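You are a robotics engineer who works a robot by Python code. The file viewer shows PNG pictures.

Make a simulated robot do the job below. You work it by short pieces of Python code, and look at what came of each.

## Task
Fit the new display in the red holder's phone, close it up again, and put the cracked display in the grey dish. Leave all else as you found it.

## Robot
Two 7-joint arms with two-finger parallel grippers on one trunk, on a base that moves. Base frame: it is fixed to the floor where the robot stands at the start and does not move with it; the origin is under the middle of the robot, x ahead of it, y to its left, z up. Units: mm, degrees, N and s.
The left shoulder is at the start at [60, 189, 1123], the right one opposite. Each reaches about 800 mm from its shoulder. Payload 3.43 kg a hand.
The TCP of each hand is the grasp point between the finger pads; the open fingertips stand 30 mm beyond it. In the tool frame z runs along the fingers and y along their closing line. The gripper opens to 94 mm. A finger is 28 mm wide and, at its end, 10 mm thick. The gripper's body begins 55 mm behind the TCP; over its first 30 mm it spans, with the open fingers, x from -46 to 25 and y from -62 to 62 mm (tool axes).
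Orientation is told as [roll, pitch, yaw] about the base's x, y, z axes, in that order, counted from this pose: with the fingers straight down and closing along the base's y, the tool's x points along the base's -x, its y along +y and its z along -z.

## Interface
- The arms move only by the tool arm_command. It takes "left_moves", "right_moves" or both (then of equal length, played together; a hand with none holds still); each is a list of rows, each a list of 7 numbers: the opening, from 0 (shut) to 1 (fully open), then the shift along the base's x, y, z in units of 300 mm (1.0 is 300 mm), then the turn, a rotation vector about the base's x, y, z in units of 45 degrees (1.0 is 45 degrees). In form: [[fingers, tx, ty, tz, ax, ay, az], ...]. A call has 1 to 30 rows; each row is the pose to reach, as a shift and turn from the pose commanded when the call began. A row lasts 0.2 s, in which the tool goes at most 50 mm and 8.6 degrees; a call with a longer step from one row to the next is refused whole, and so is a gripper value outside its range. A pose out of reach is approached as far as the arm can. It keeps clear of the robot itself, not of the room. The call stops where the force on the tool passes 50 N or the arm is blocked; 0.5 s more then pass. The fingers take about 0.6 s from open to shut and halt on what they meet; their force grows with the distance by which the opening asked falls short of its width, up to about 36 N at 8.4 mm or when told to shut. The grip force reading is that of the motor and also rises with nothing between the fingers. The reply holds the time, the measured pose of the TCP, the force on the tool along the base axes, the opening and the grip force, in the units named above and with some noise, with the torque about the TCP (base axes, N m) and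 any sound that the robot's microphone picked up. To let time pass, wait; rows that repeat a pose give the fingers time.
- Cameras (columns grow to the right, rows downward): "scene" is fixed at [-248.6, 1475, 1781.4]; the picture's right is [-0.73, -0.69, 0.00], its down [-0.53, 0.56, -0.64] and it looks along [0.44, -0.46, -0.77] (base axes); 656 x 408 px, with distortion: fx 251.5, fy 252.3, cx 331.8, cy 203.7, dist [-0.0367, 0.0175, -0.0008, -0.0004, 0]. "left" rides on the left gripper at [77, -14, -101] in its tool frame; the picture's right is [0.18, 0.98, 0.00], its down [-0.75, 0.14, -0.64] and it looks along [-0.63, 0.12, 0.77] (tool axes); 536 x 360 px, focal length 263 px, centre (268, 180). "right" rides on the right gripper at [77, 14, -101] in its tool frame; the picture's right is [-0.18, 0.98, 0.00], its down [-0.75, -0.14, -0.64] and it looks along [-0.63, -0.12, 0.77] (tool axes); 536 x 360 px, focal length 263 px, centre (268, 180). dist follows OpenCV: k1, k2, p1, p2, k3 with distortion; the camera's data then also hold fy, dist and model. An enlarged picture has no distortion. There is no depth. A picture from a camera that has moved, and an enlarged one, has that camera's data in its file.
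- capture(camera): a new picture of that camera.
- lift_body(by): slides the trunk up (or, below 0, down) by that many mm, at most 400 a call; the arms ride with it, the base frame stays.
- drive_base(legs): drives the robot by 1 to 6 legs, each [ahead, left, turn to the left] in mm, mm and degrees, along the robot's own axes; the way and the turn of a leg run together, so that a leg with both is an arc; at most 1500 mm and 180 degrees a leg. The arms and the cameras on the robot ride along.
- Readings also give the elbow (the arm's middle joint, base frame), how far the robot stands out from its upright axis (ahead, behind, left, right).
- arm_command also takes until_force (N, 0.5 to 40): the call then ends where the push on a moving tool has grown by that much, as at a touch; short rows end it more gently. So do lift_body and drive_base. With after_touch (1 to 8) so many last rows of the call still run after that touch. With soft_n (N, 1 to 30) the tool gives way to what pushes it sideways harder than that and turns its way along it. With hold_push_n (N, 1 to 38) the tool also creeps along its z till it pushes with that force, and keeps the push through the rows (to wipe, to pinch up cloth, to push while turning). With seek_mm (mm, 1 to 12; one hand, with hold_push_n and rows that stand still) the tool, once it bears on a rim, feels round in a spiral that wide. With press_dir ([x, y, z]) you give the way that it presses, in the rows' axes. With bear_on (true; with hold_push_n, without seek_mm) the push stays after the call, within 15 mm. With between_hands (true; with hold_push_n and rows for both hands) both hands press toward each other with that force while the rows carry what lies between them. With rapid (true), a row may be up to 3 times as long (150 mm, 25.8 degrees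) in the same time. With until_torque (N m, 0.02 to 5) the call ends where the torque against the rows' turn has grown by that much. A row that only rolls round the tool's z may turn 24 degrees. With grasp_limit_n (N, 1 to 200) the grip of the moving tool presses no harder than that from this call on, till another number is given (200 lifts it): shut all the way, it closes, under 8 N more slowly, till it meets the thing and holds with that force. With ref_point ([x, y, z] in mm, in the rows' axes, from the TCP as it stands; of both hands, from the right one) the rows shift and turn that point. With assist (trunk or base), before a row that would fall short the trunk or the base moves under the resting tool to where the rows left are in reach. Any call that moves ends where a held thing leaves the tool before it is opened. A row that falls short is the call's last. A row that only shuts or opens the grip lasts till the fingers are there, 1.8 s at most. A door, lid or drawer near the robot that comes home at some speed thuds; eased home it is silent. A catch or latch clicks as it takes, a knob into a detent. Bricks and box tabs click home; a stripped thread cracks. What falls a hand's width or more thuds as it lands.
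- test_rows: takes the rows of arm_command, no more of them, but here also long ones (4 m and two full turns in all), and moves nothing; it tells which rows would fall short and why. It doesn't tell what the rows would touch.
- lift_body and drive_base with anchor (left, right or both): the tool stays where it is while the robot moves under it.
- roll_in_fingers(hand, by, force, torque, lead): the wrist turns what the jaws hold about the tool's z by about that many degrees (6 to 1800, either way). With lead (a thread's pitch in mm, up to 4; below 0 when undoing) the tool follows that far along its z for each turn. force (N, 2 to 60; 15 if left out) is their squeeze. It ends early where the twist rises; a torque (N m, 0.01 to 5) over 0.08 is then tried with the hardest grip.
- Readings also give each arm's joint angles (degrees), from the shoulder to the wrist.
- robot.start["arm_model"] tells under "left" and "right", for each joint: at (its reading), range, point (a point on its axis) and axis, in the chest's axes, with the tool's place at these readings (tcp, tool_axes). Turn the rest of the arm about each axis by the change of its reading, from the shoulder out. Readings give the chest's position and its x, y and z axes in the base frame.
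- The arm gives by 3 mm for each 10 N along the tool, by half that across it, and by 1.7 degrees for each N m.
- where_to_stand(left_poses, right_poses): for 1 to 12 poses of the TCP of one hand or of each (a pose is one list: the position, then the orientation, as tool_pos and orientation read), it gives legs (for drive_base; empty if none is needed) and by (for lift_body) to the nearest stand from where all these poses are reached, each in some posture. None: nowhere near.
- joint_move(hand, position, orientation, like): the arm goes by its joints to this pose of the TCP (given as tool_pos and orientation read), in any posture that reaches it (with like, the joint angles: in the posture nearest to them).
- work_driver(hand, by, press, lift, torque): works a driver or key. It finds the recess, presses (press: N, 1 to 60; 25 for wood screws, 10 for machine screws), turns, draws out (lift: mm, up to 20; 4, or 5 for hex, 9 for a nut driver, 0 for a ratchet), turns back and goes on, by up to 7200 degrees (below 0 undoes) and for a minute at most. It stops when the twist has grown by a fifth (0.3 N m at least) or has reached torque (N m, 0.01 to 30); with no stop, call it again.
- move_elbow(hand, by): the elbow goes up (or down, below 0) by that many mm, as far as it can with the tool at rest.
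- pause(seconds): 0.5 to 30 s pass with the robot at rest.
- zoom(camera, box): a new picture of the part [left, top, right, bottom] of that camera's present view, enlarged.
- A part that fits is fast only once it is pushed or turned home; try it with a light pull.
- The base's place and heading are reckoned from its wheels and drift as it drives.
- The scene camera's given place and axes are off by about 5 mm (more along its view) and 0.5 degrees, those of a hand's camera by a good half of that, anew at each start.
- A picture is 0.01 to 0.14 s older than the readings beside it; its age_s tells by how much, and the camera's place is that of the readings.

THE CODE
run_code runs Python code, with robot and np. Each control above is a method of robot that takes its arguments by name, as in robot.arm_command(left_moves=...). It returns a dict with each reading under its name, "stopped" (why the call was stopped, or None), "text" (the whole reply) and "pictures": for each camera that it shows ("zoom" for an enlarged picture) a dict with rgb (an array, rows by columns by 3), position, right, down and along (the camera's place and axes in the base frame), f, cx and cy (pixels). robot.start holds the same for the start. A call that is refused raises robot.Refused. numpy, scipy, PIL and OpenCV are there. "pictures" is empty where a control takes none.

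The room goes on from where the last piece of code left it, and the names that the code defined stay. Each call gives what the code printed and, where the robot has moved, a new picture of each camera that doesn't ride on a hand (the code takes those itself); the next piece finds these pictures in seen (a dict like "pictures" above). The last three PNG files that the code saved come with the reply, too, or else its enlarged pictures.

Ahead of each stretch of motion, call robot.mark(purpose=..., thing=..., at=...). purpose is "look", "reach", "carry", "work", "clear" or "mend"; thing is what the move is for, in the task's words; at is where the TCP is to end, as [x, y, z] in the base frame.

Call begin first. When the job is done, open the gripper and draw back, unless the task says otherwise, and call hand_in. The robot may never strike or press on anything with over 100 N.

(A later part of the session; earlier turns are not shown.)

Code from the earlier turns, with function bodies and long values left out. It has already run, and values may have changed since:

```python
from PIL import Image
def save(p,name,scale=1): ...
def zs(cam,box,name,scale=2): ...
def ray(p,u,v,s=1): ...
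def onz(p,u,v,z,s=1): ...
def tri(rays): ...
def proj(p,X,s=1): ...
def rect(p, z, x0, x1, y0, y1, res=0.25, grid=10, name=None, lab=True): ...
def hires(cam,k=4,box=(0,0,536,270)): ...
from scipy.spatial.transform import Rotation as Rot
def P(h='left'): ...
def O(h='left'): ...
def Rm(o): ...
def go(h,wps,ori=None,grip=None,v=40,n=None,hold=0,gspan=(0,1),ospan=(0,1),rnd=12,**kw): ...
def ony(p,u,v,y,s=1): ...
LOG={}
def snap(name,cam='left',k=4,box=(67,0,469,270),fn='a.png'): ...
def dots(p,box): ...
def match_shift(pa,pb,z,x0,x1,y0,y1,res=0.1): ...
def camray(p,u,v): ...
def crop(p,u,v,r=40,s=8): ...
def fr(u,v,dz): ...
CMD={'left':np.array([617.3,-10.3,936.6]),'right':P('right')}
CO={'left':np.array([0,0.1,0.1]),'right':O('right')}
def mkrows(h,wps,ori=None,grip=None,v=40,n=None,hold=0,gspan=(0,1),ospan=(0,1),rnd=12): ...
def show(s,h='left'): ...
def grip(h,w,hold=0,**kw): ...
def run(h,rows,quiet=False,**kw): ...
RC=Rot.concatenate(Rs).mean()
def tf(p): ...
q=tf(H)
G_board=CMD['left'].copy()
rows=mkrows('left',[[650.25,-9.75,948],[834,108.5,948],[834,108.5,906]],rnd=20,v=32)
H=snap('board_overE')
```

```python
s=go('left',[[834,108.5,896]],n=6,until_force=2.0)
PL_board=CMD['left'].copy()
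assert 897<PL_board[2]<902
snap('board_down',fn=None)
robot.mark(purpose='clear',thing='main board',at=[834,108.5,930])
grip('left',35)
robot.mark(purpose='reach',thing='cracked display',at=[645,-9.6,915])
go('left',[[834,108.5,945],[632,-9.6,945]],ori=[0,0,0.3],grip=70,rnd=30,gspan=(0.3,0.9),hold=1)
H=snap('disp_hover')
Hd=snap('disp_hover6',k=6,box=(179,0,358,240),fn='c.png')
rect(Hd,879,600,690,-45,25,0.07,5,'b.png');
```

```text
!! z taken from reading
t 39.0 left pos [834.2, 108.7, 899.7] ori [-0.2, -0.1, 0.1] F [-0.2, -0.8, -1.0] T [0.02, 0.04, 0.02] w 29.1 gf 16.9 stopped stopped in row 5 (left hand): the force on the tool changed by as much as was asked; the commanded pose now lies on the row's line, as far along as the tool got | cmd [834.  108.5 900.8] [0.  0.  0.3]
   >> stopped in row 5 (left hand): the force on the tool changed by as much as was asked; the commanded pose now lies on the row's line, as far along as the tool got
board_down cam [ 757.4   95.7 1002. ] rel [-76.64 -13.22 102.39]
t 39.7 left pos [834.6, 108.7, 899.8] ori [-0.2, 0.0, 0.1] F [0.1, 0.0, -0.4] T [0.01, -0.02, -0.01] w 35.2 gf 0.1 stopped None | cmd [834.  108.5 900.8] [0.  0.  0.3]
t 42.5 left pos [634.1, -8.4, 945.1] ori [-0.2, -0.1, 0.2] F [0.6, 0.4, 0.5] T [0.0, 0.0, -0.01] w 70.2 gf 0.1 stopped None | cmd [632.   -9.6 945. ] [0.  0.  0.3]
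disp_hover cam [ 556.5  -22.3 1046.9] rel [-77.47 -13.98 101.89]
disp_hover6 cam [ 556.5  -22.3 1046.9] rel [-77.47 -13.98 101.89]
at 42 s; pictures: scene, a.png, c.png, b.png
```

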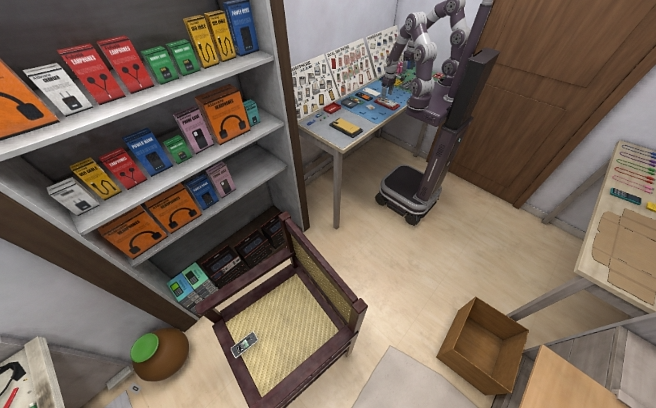

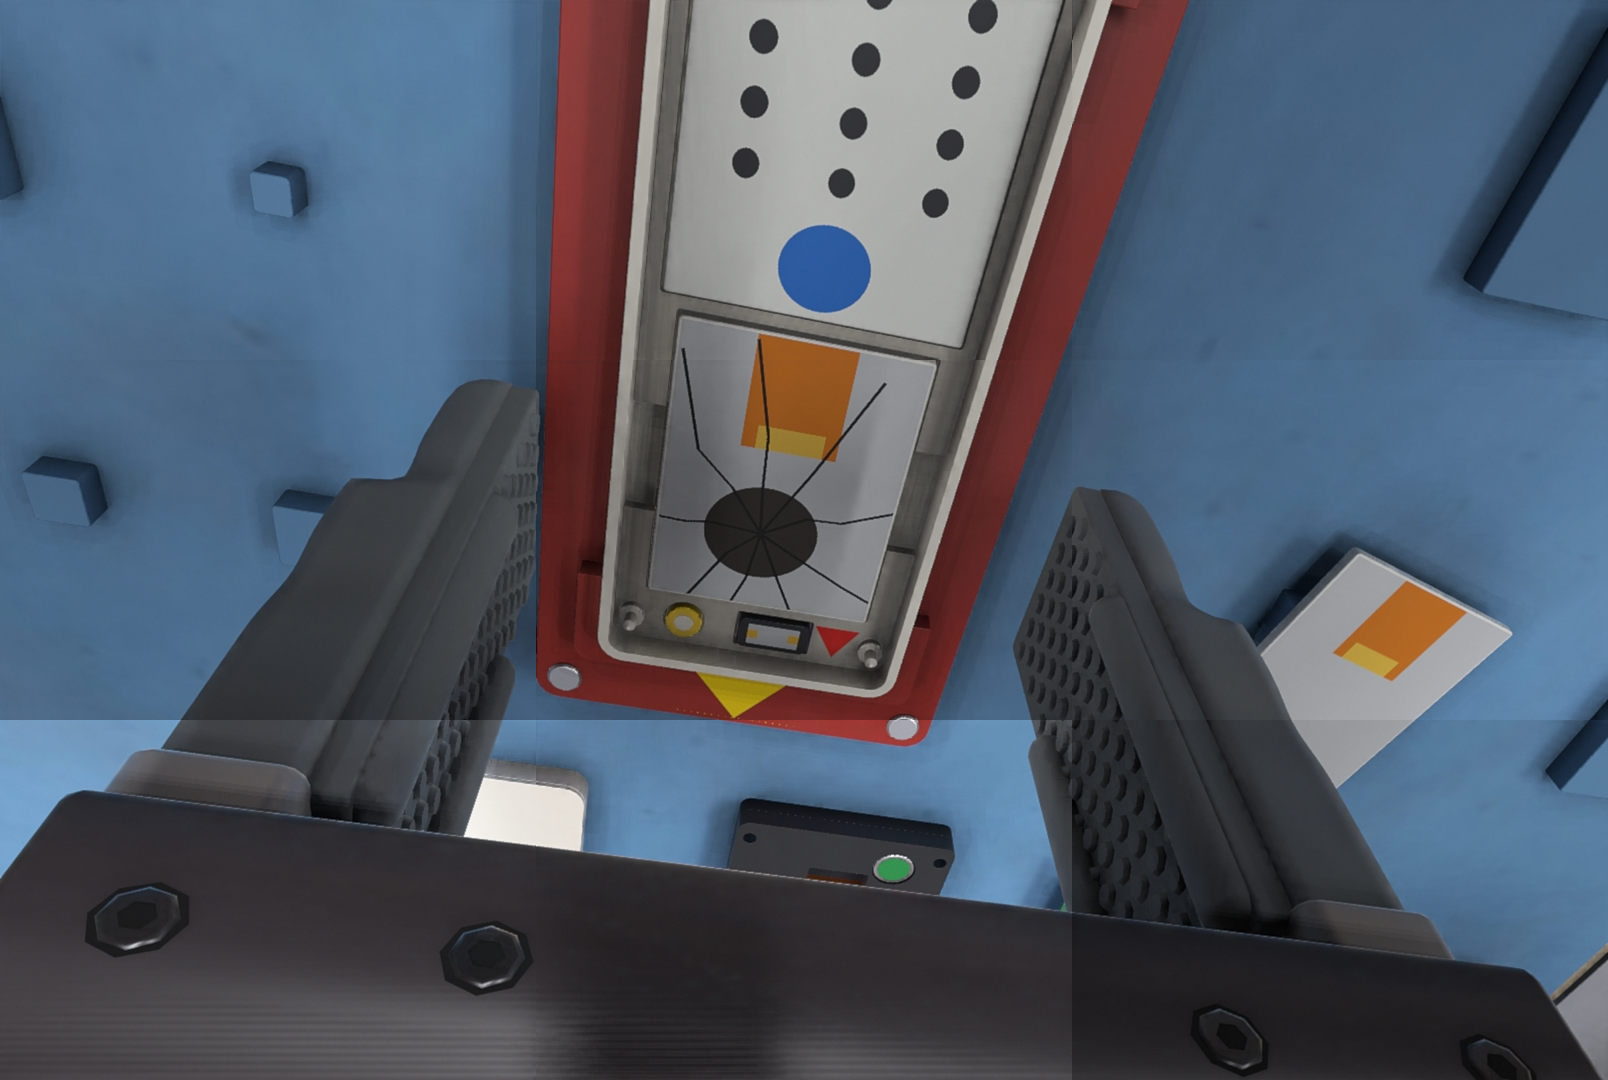

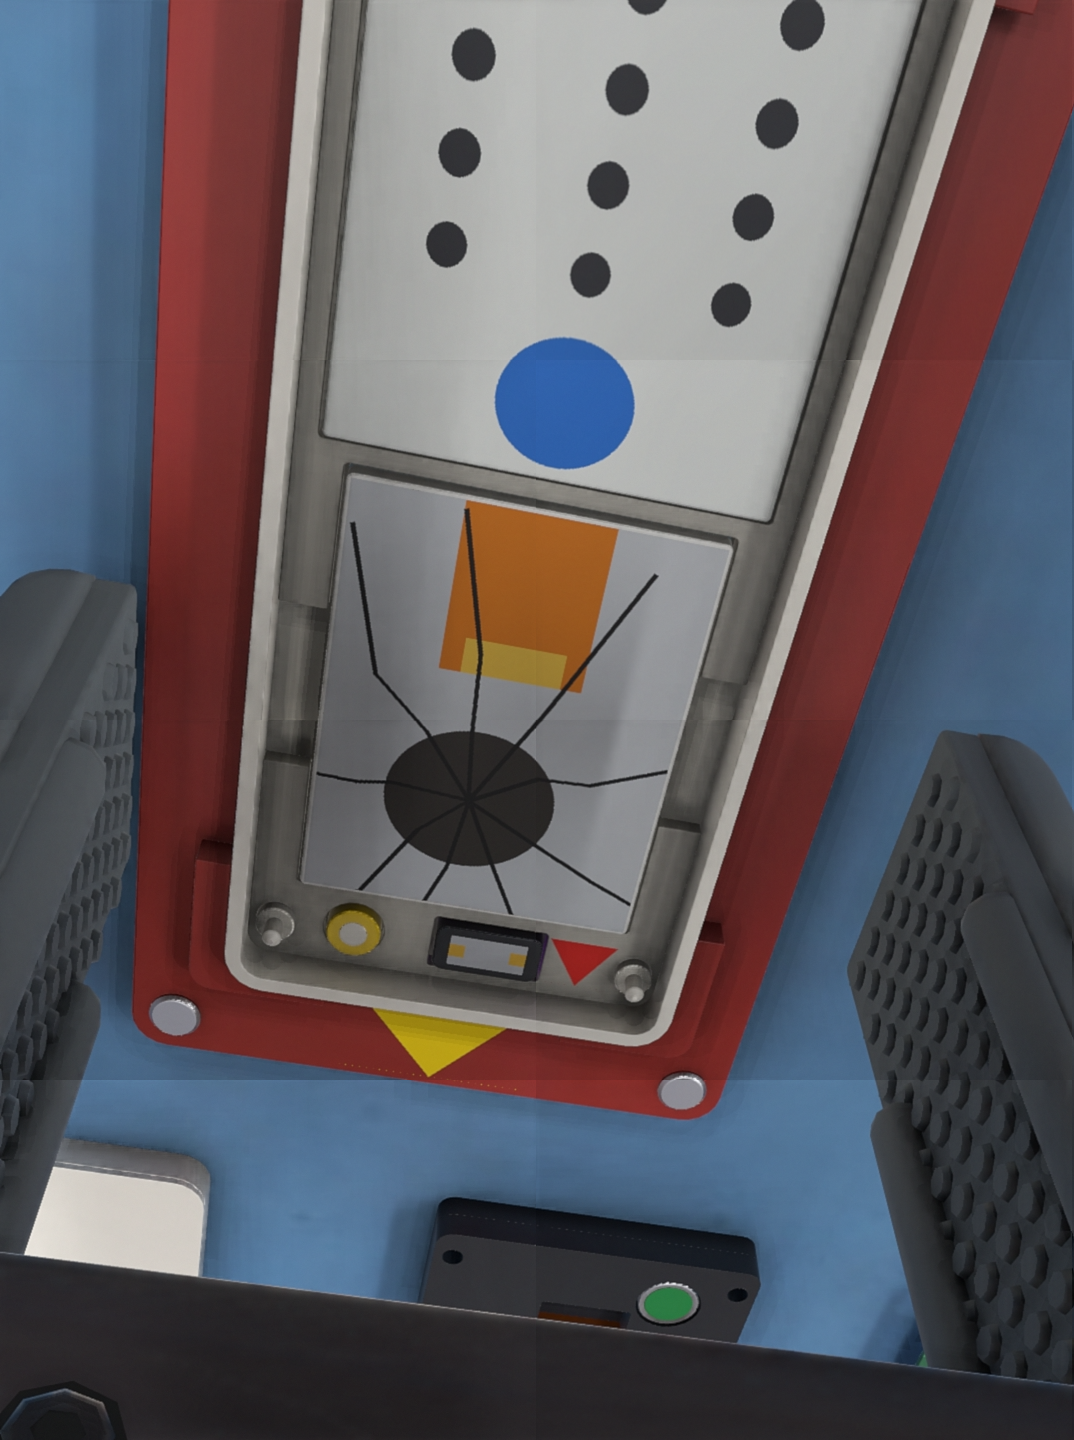

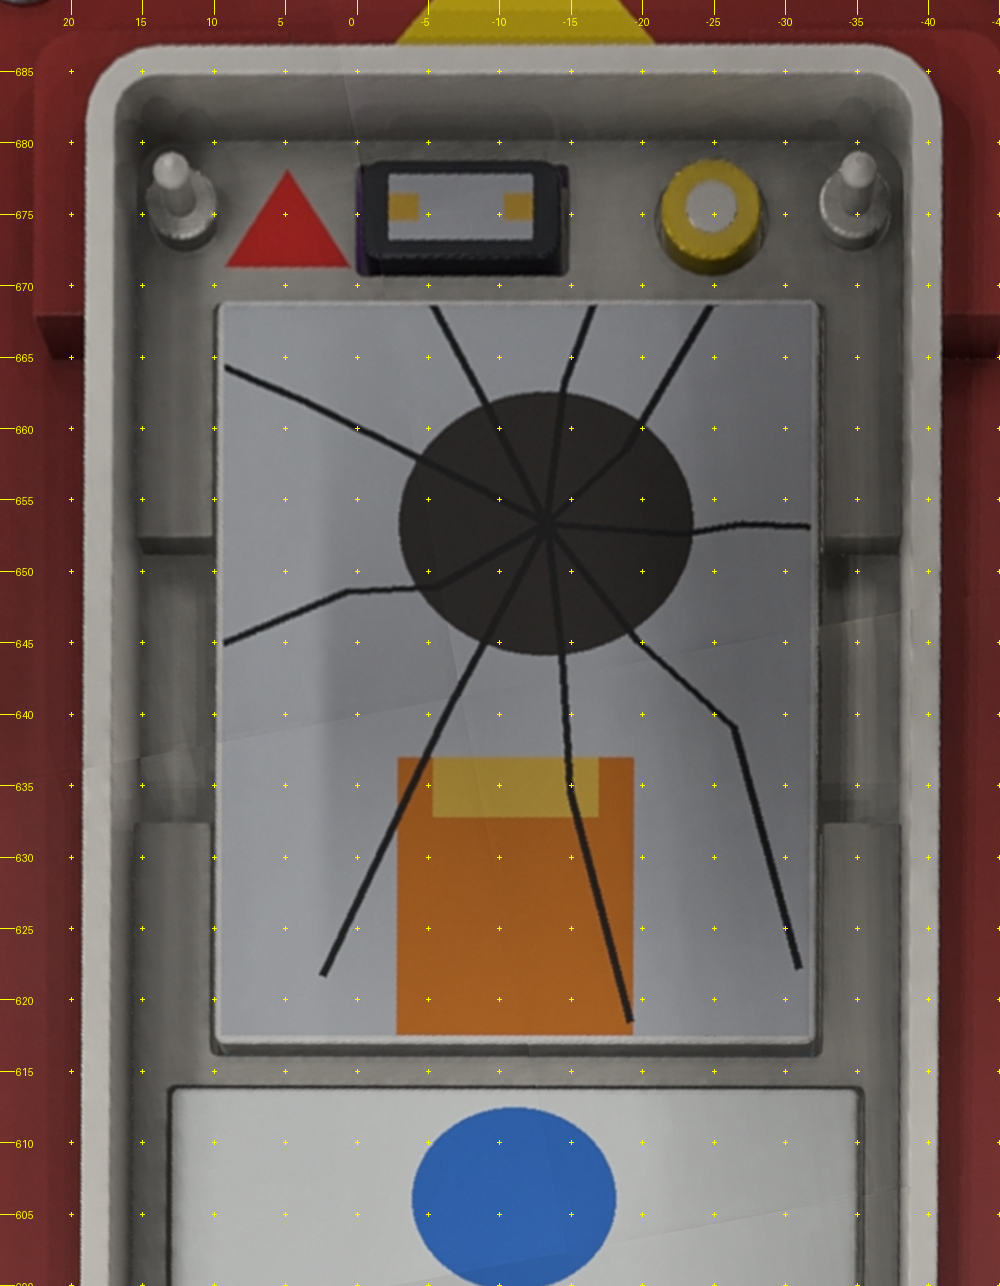

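```python
def enh(p,box,s,name,g=1.0):
    a=p['rgb'][box[1]:box[3],box[0]:box[2]].astype(float)
    lo,hi=np.percentile(a,0.5),np.percentile(a,99.5)
    a=np.clip((a-lo)/(hi-lo),0,1)**g*255
    Image.fromarray(a.astype(np.uint8)).resize(((box[2]-box[0])*s,(box[3]-box[1])*s),Image.BICUBIC).save(name)
enh(Hd,(540,440,820,620),6,'a.png')
enh(Hd,(410,790,730,1030),5,'b.png',0.8)
Zb=zs('scene',[378,95,400,109],'x.png',3)
enh(Zb,(130,110,470,290),5,'c.png')
```

```text
at 42 s; pictures: b.png, x.png, c.png
```

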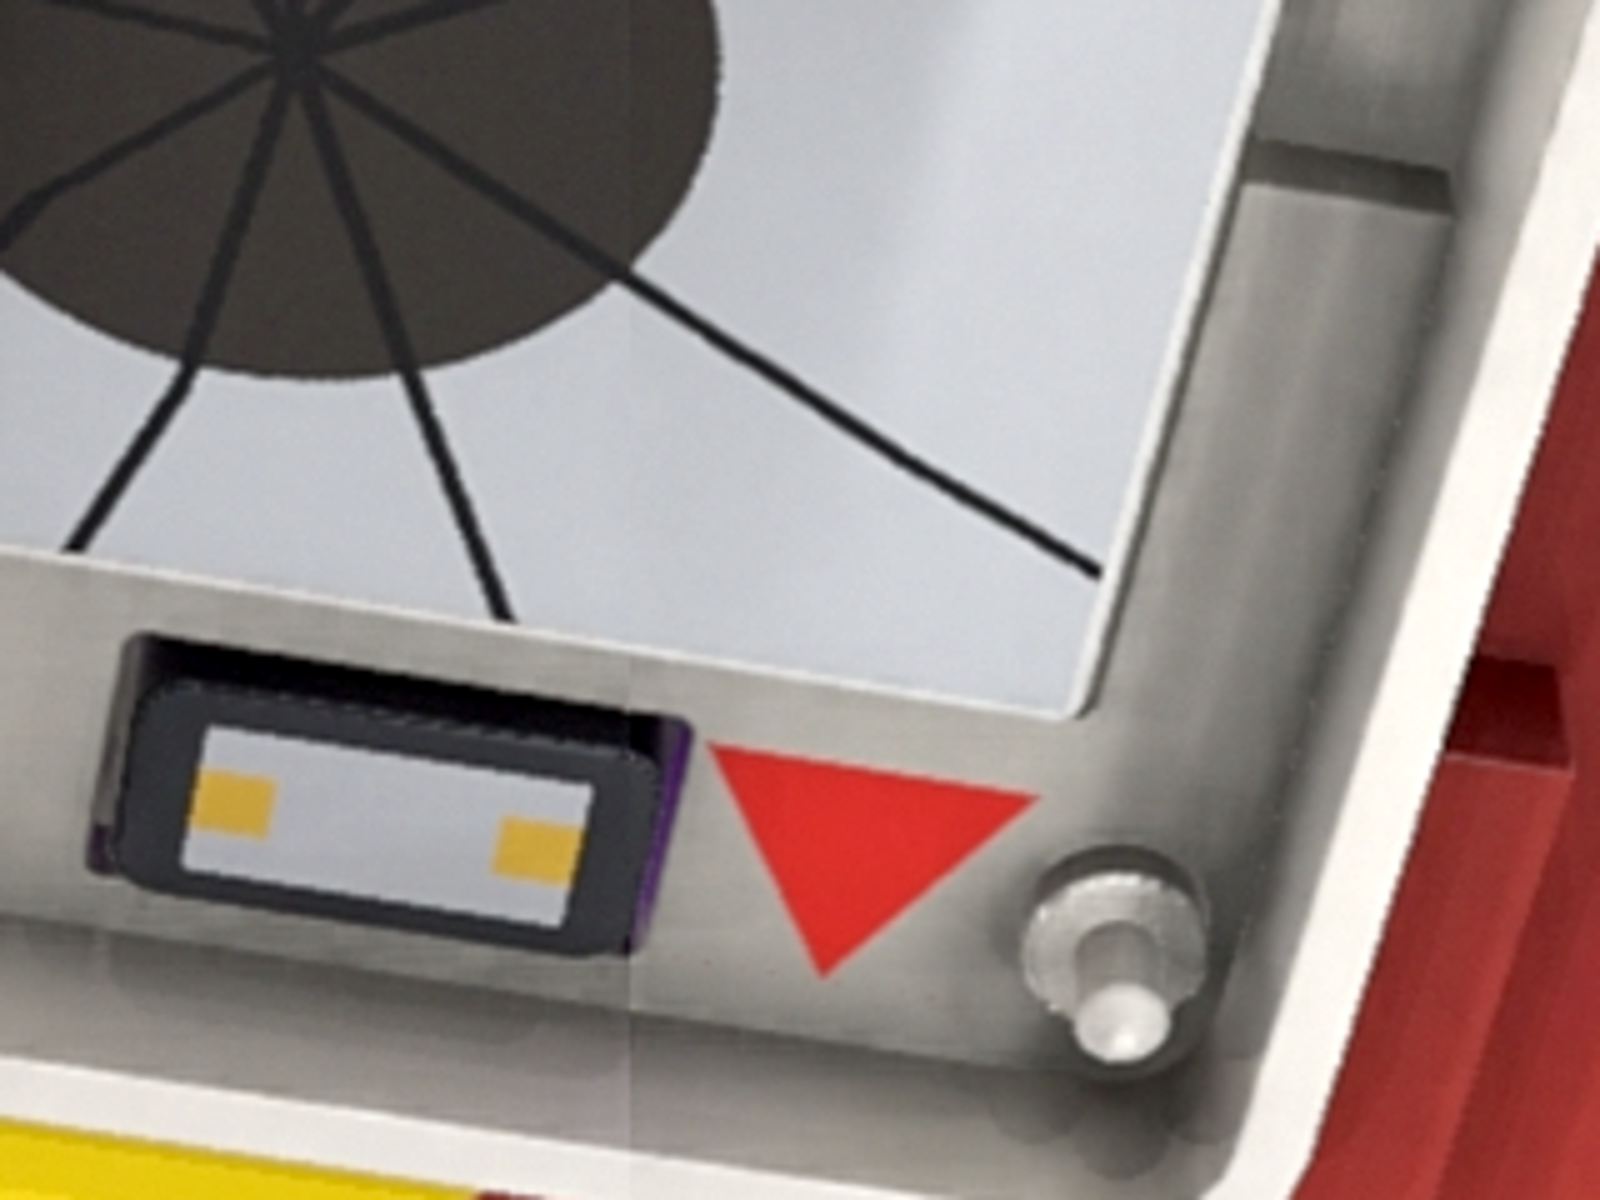

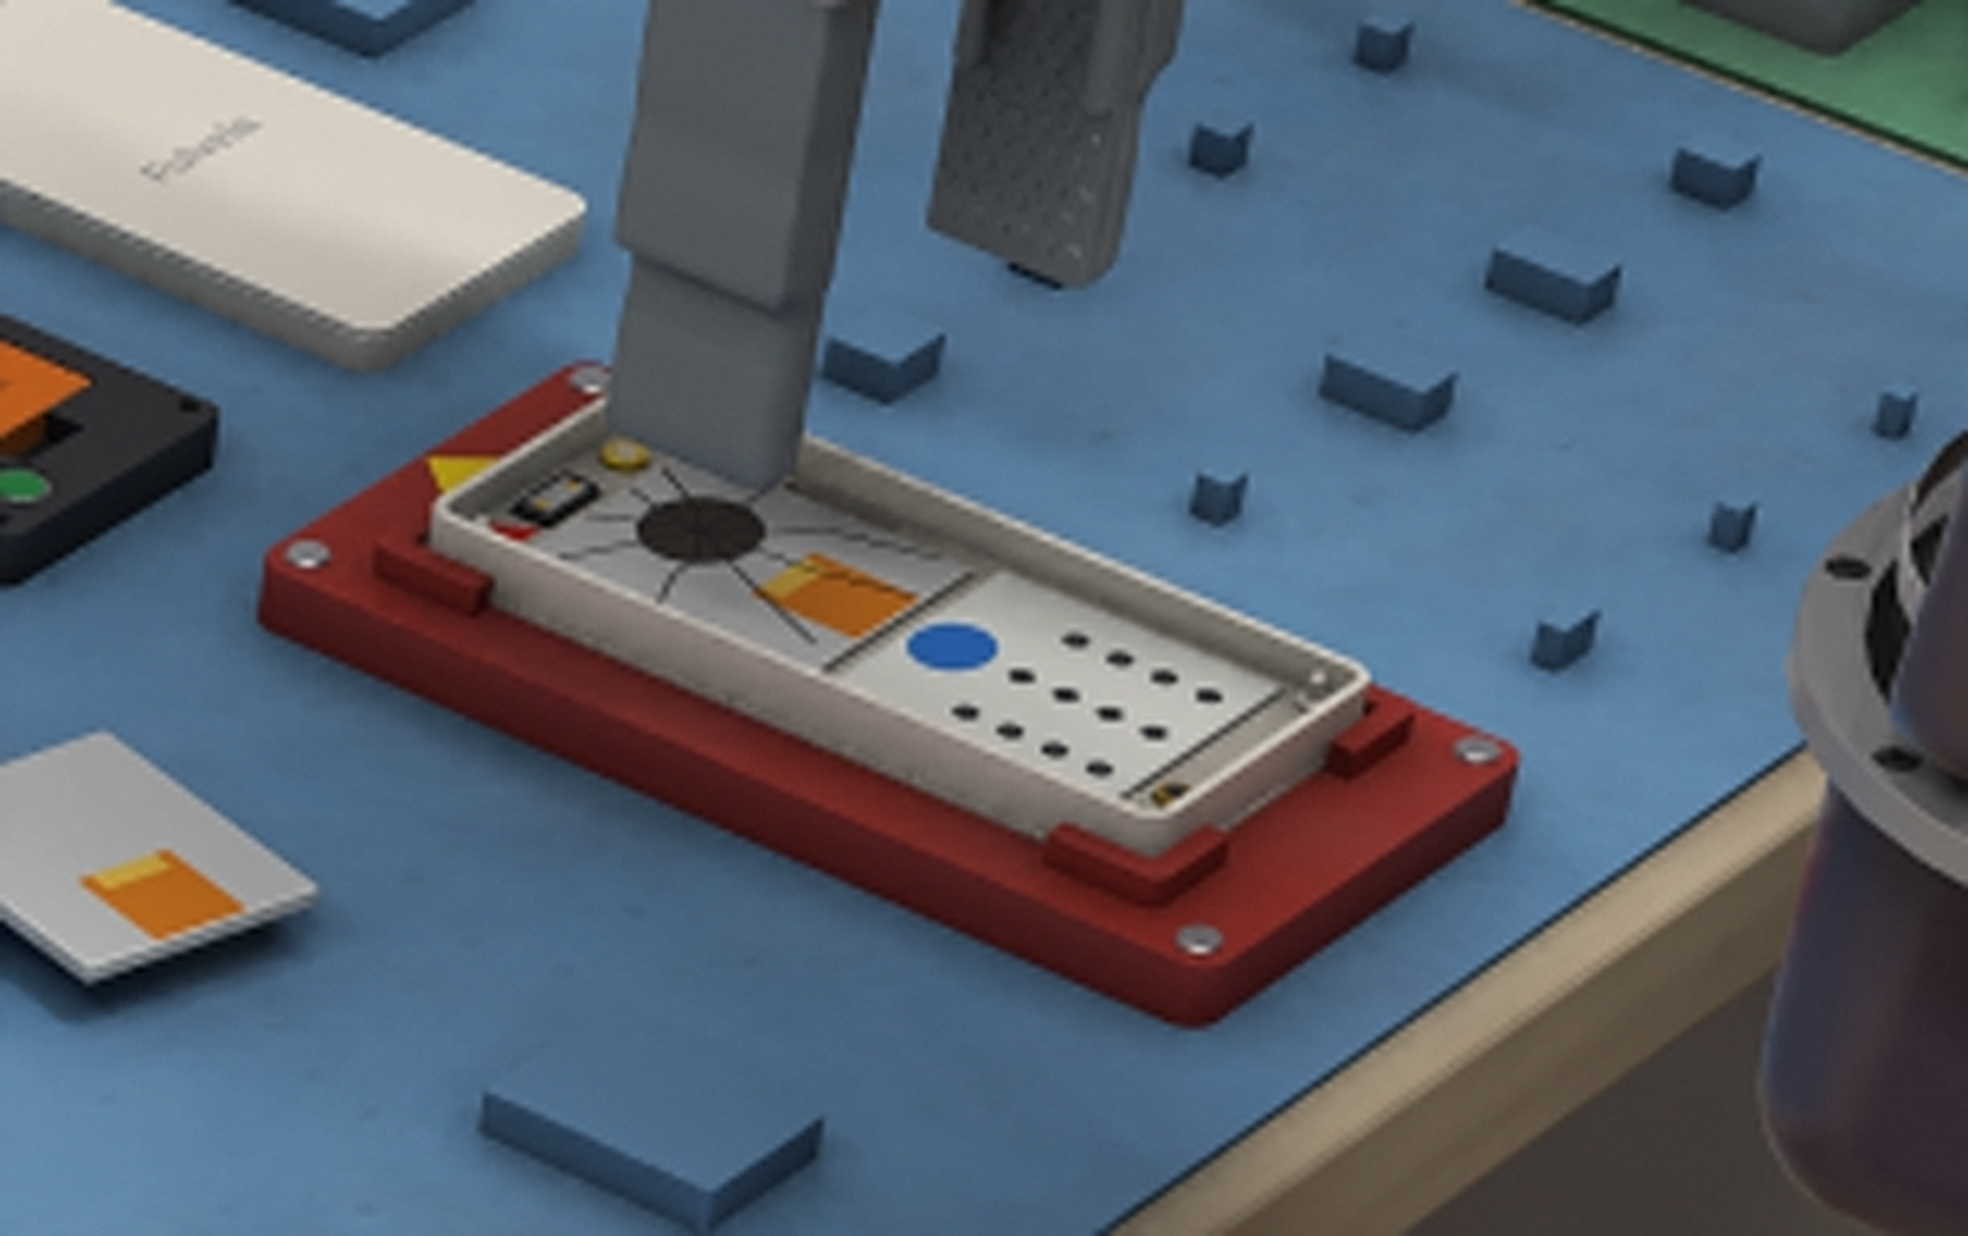

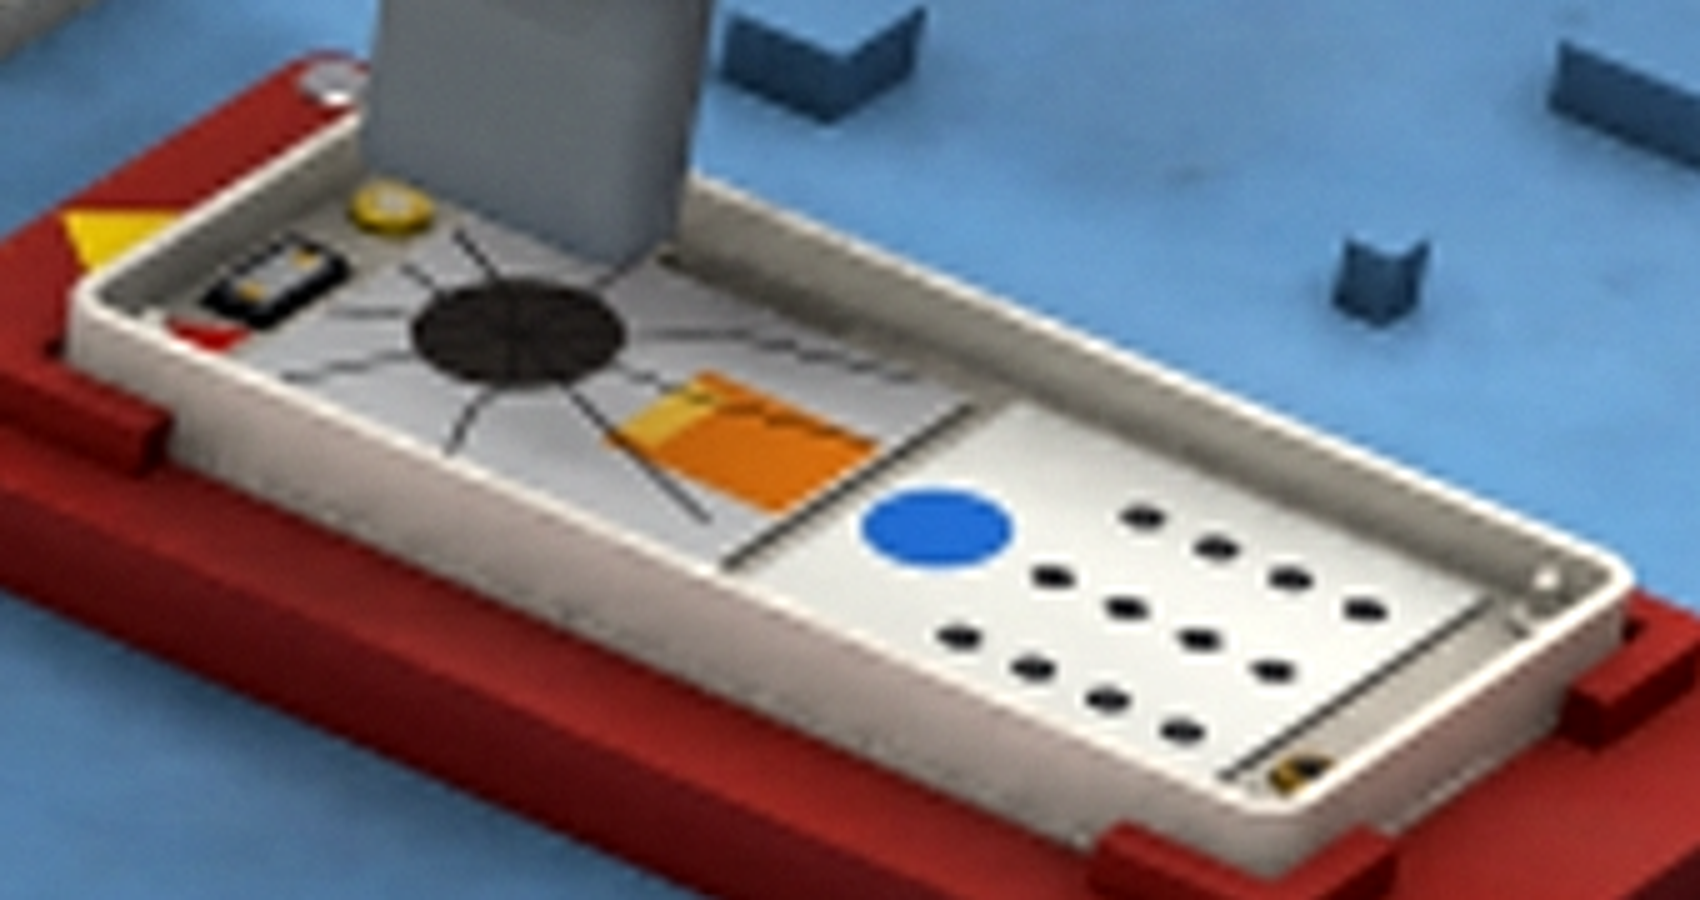

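View /workdir/runs/start0/a.png

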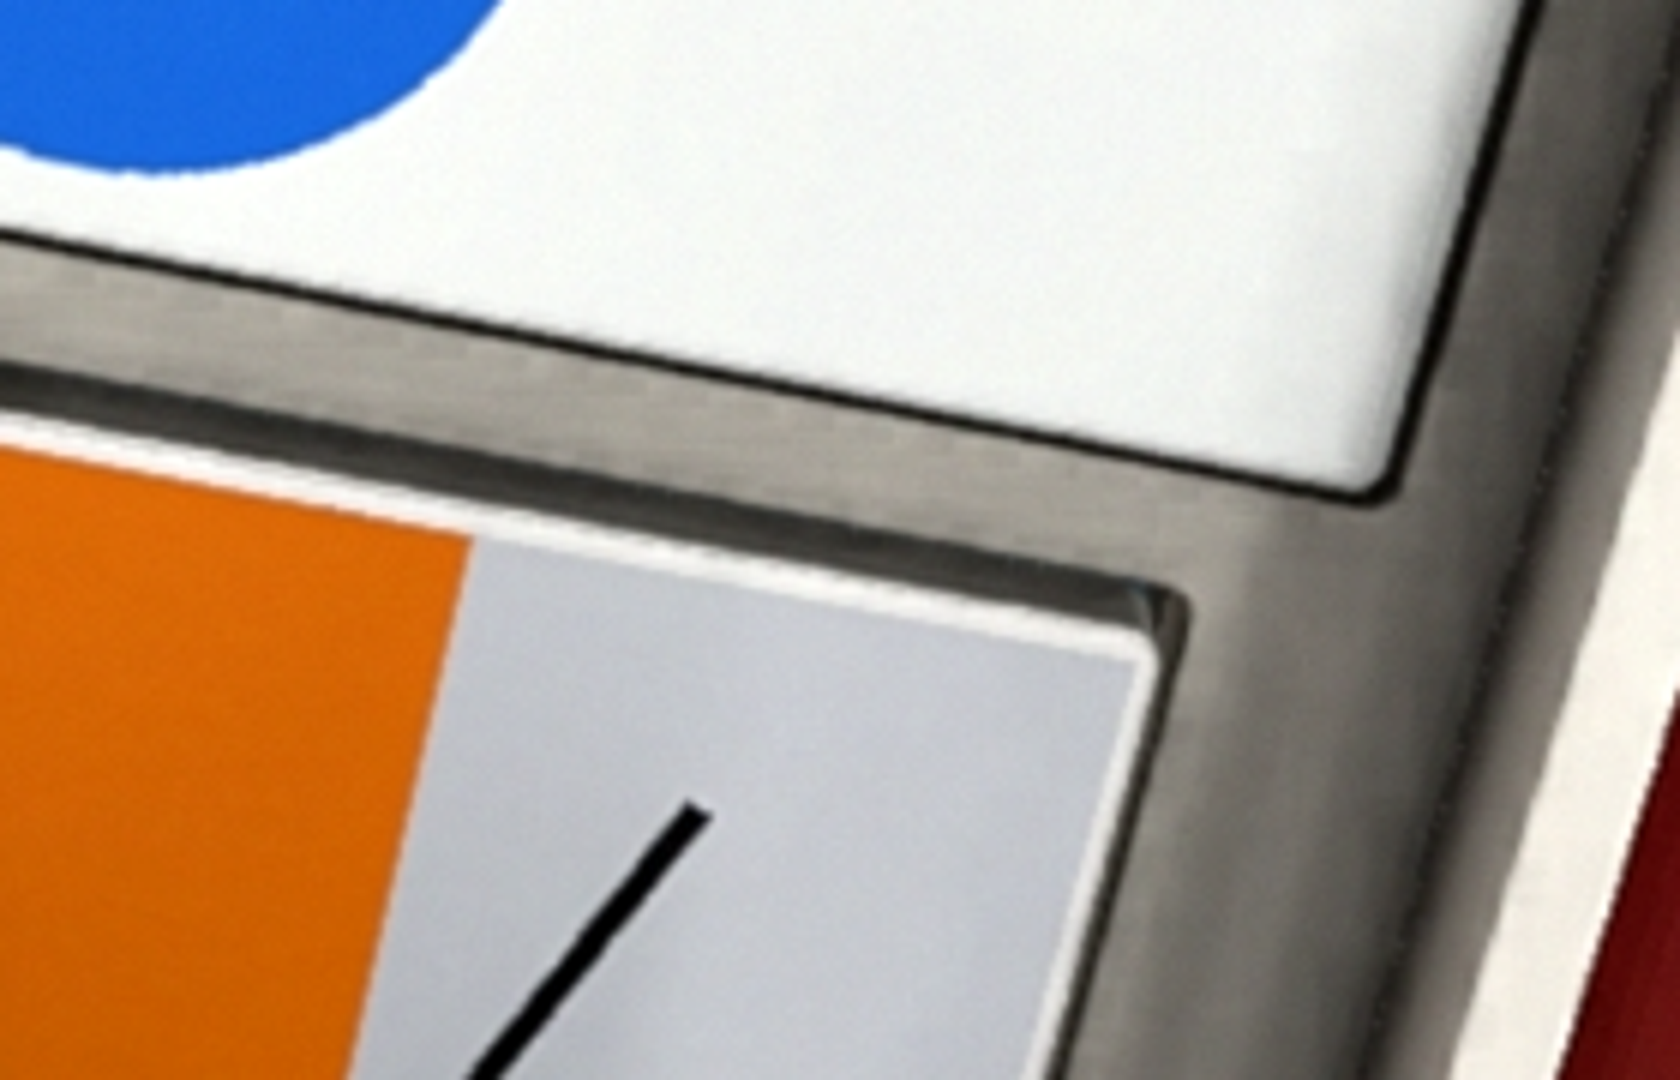

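```python
def pose_from_tip(tip,yaw,tilt):
    R=Rot.from_euler('z',yaw+90,degrees=True)*Rot.from_euler('x',-tilt,degrees=True)*Rot.from_euler('z',-90,degrees=True)
    return np.array(tip,float)+R.apply([0,0,30.]),R.as_euler('xyz',degrees=True)
tp,to=pose_from_tip([647.4,-5,896],-90+0.3,12)
print(tp,to)
rows=mkrows('left',[tp],ori=to,grip=60,n=17,hold=1)
print(robot.test_rows(left_moves=rows)['text'])
robot.mark(purpose='reach',thing='cracked display',at=tp.tolist())
s=run('left',rows); print(s['left_joint angles'])
H=snap('disp_side')
Hs=snap('disp_side6',k=6,box=(134,60,402,240),fn='b.png')
```

```text
[647.37   1.24 925.34] [ -0.  -12.  -89.7]
every row is in reach
t 46.5 left pos [648.5, 1.5, 925.9] ori [-0.5, -12.1, -89.7] F [0.4, -0.1, -0.7] T [0.0, -0.04, -0.03] w 60.0 gf 0.1 stopped None | cmd [647.37   1.24 925.34] [ -0.  -12.  -89.7]
[-13.0, 8.4, 41.1, 105.8, 28.9, 25.1, -103.0]
disp_side cam [ 635.2   99.2 1007.5] rel [-78.49 -13.66 100.17]
disp_side6 cam [ 635.2   99.2 1007.5] rel [-78.49 -13.66 100.17]
at 47 s; pictures: scene, a.png, b.png
```

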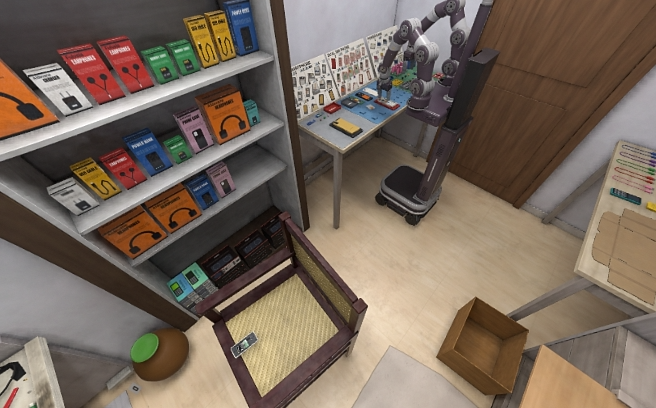

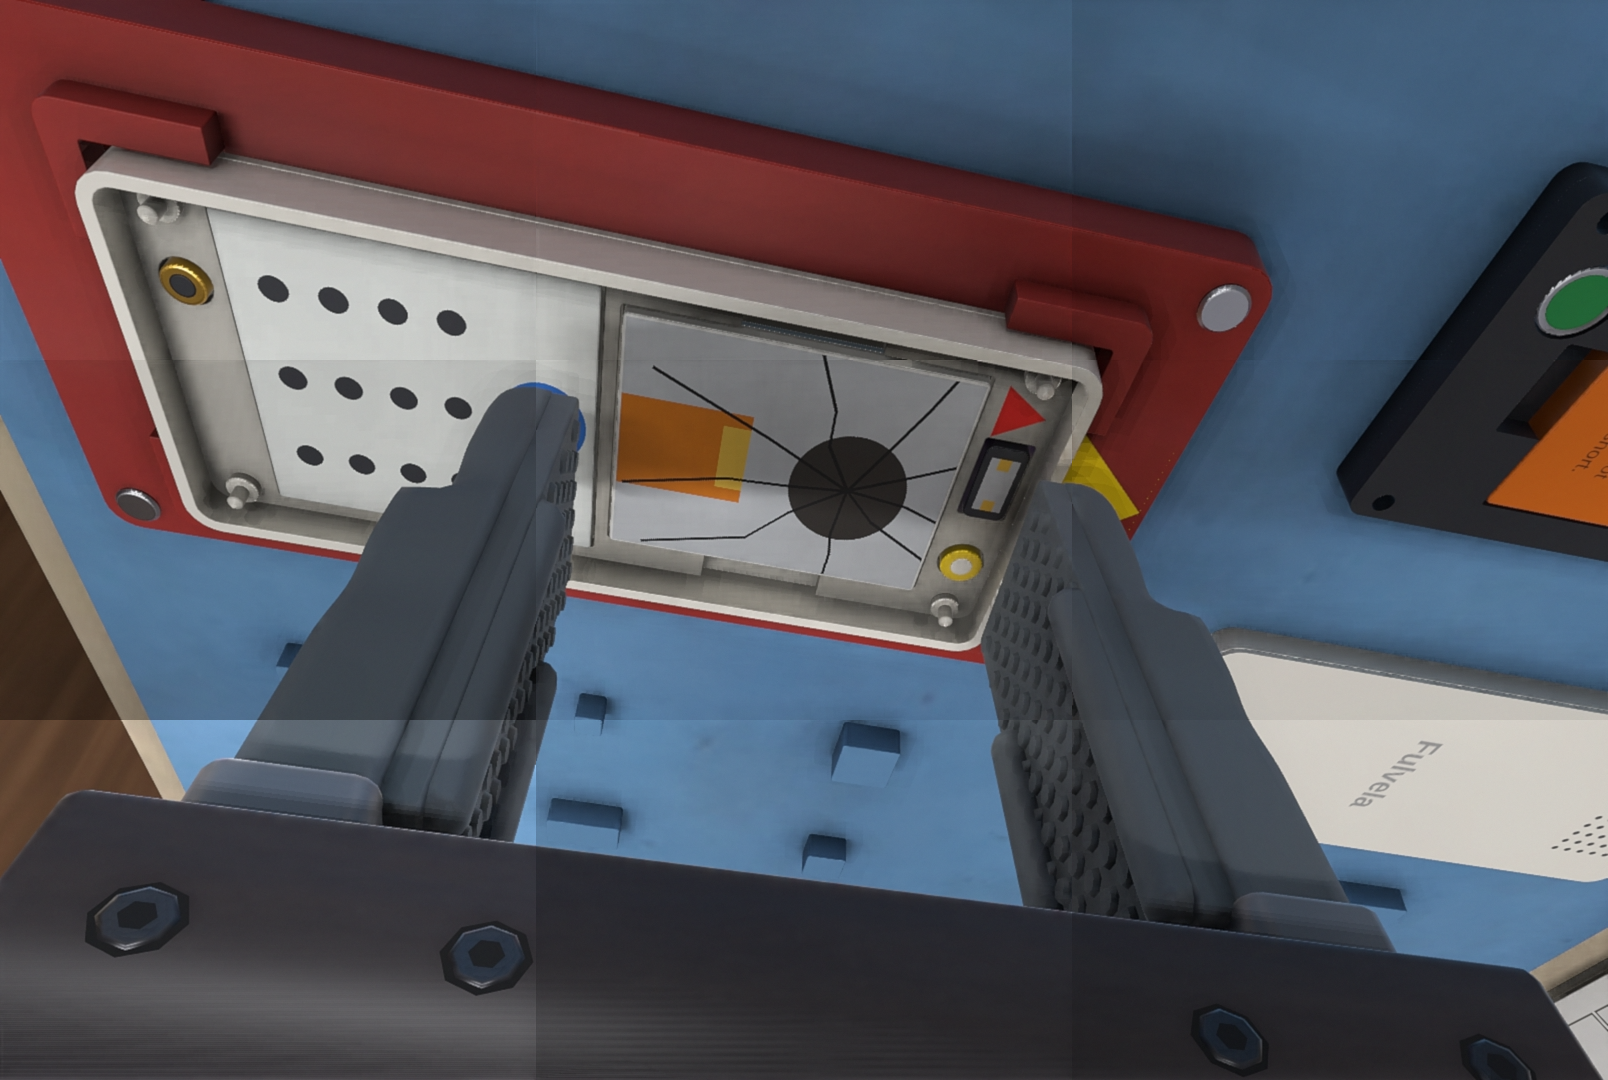

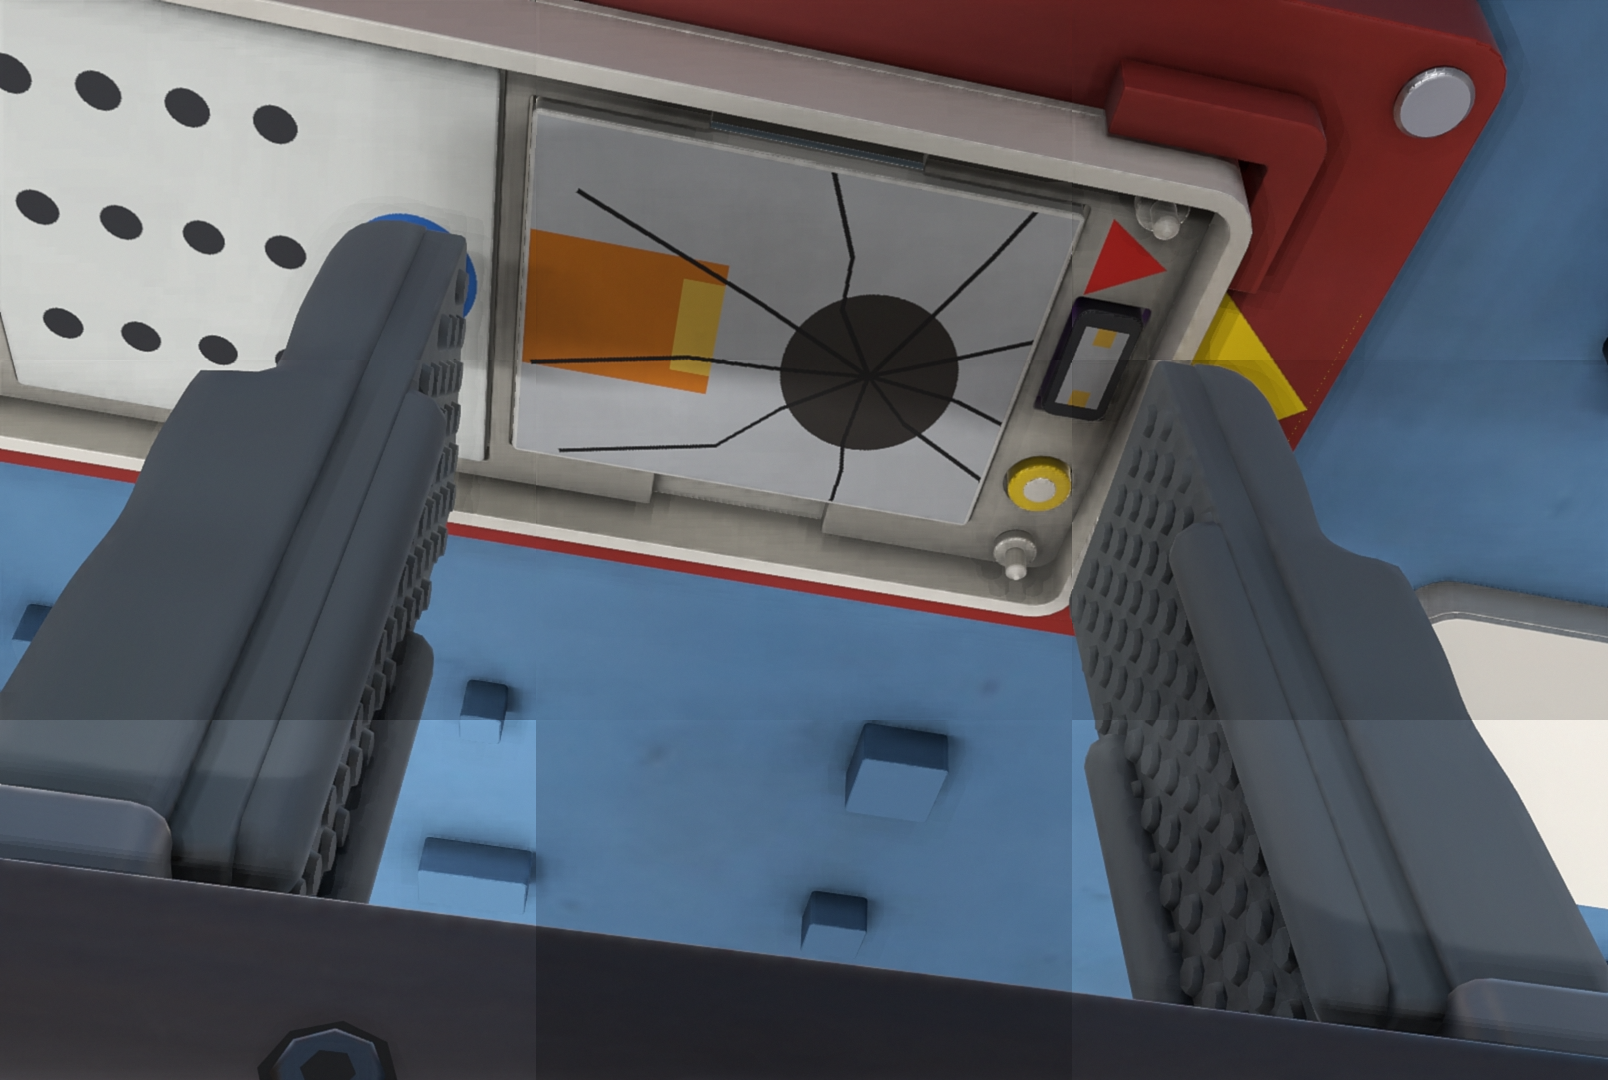

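```python
from scipy.optimize import least_squares
def wcam(p,T=None,Ori=None):
    # calibrated camera in the commanded world, from the picture's own pose reading
    R=Rot.from_matrix(np.stack([p['right'],p['down'],p['along']],1))*RC.inv()
    q=dict(p); M=(R*RC).as_matrix()
    q.update(position=np.array(p['position'])+R.apply([77.5-72.5,13.8-12.8,99.4-101.8]),right=M[:,0],down=M[:,1],along=M[:,2])
    return q
A=wcam(LOG['disp_hover']); B=wcam(LOG['disp_side'])
A6=wcam(LOG['disp_hover6']); B6=wcam(LOG['disp_side6'])
ia=rect(A,877.5,570,705,-48,30,0.1,10,'a.png'); ib=rect(B,877.5,570,705,-48,30,0.1,10,'b.png')
im=Image.new('RGB',(1560,1350)); im.paste(Image.open('a.png'),(0,0)); im.paste(Image.open('b.png'),(780,0)); im.save('c.png')
import os; os.remove('a.png'); os.remove('b.png')
```

```text
at 47 s; pictures: c.png
```

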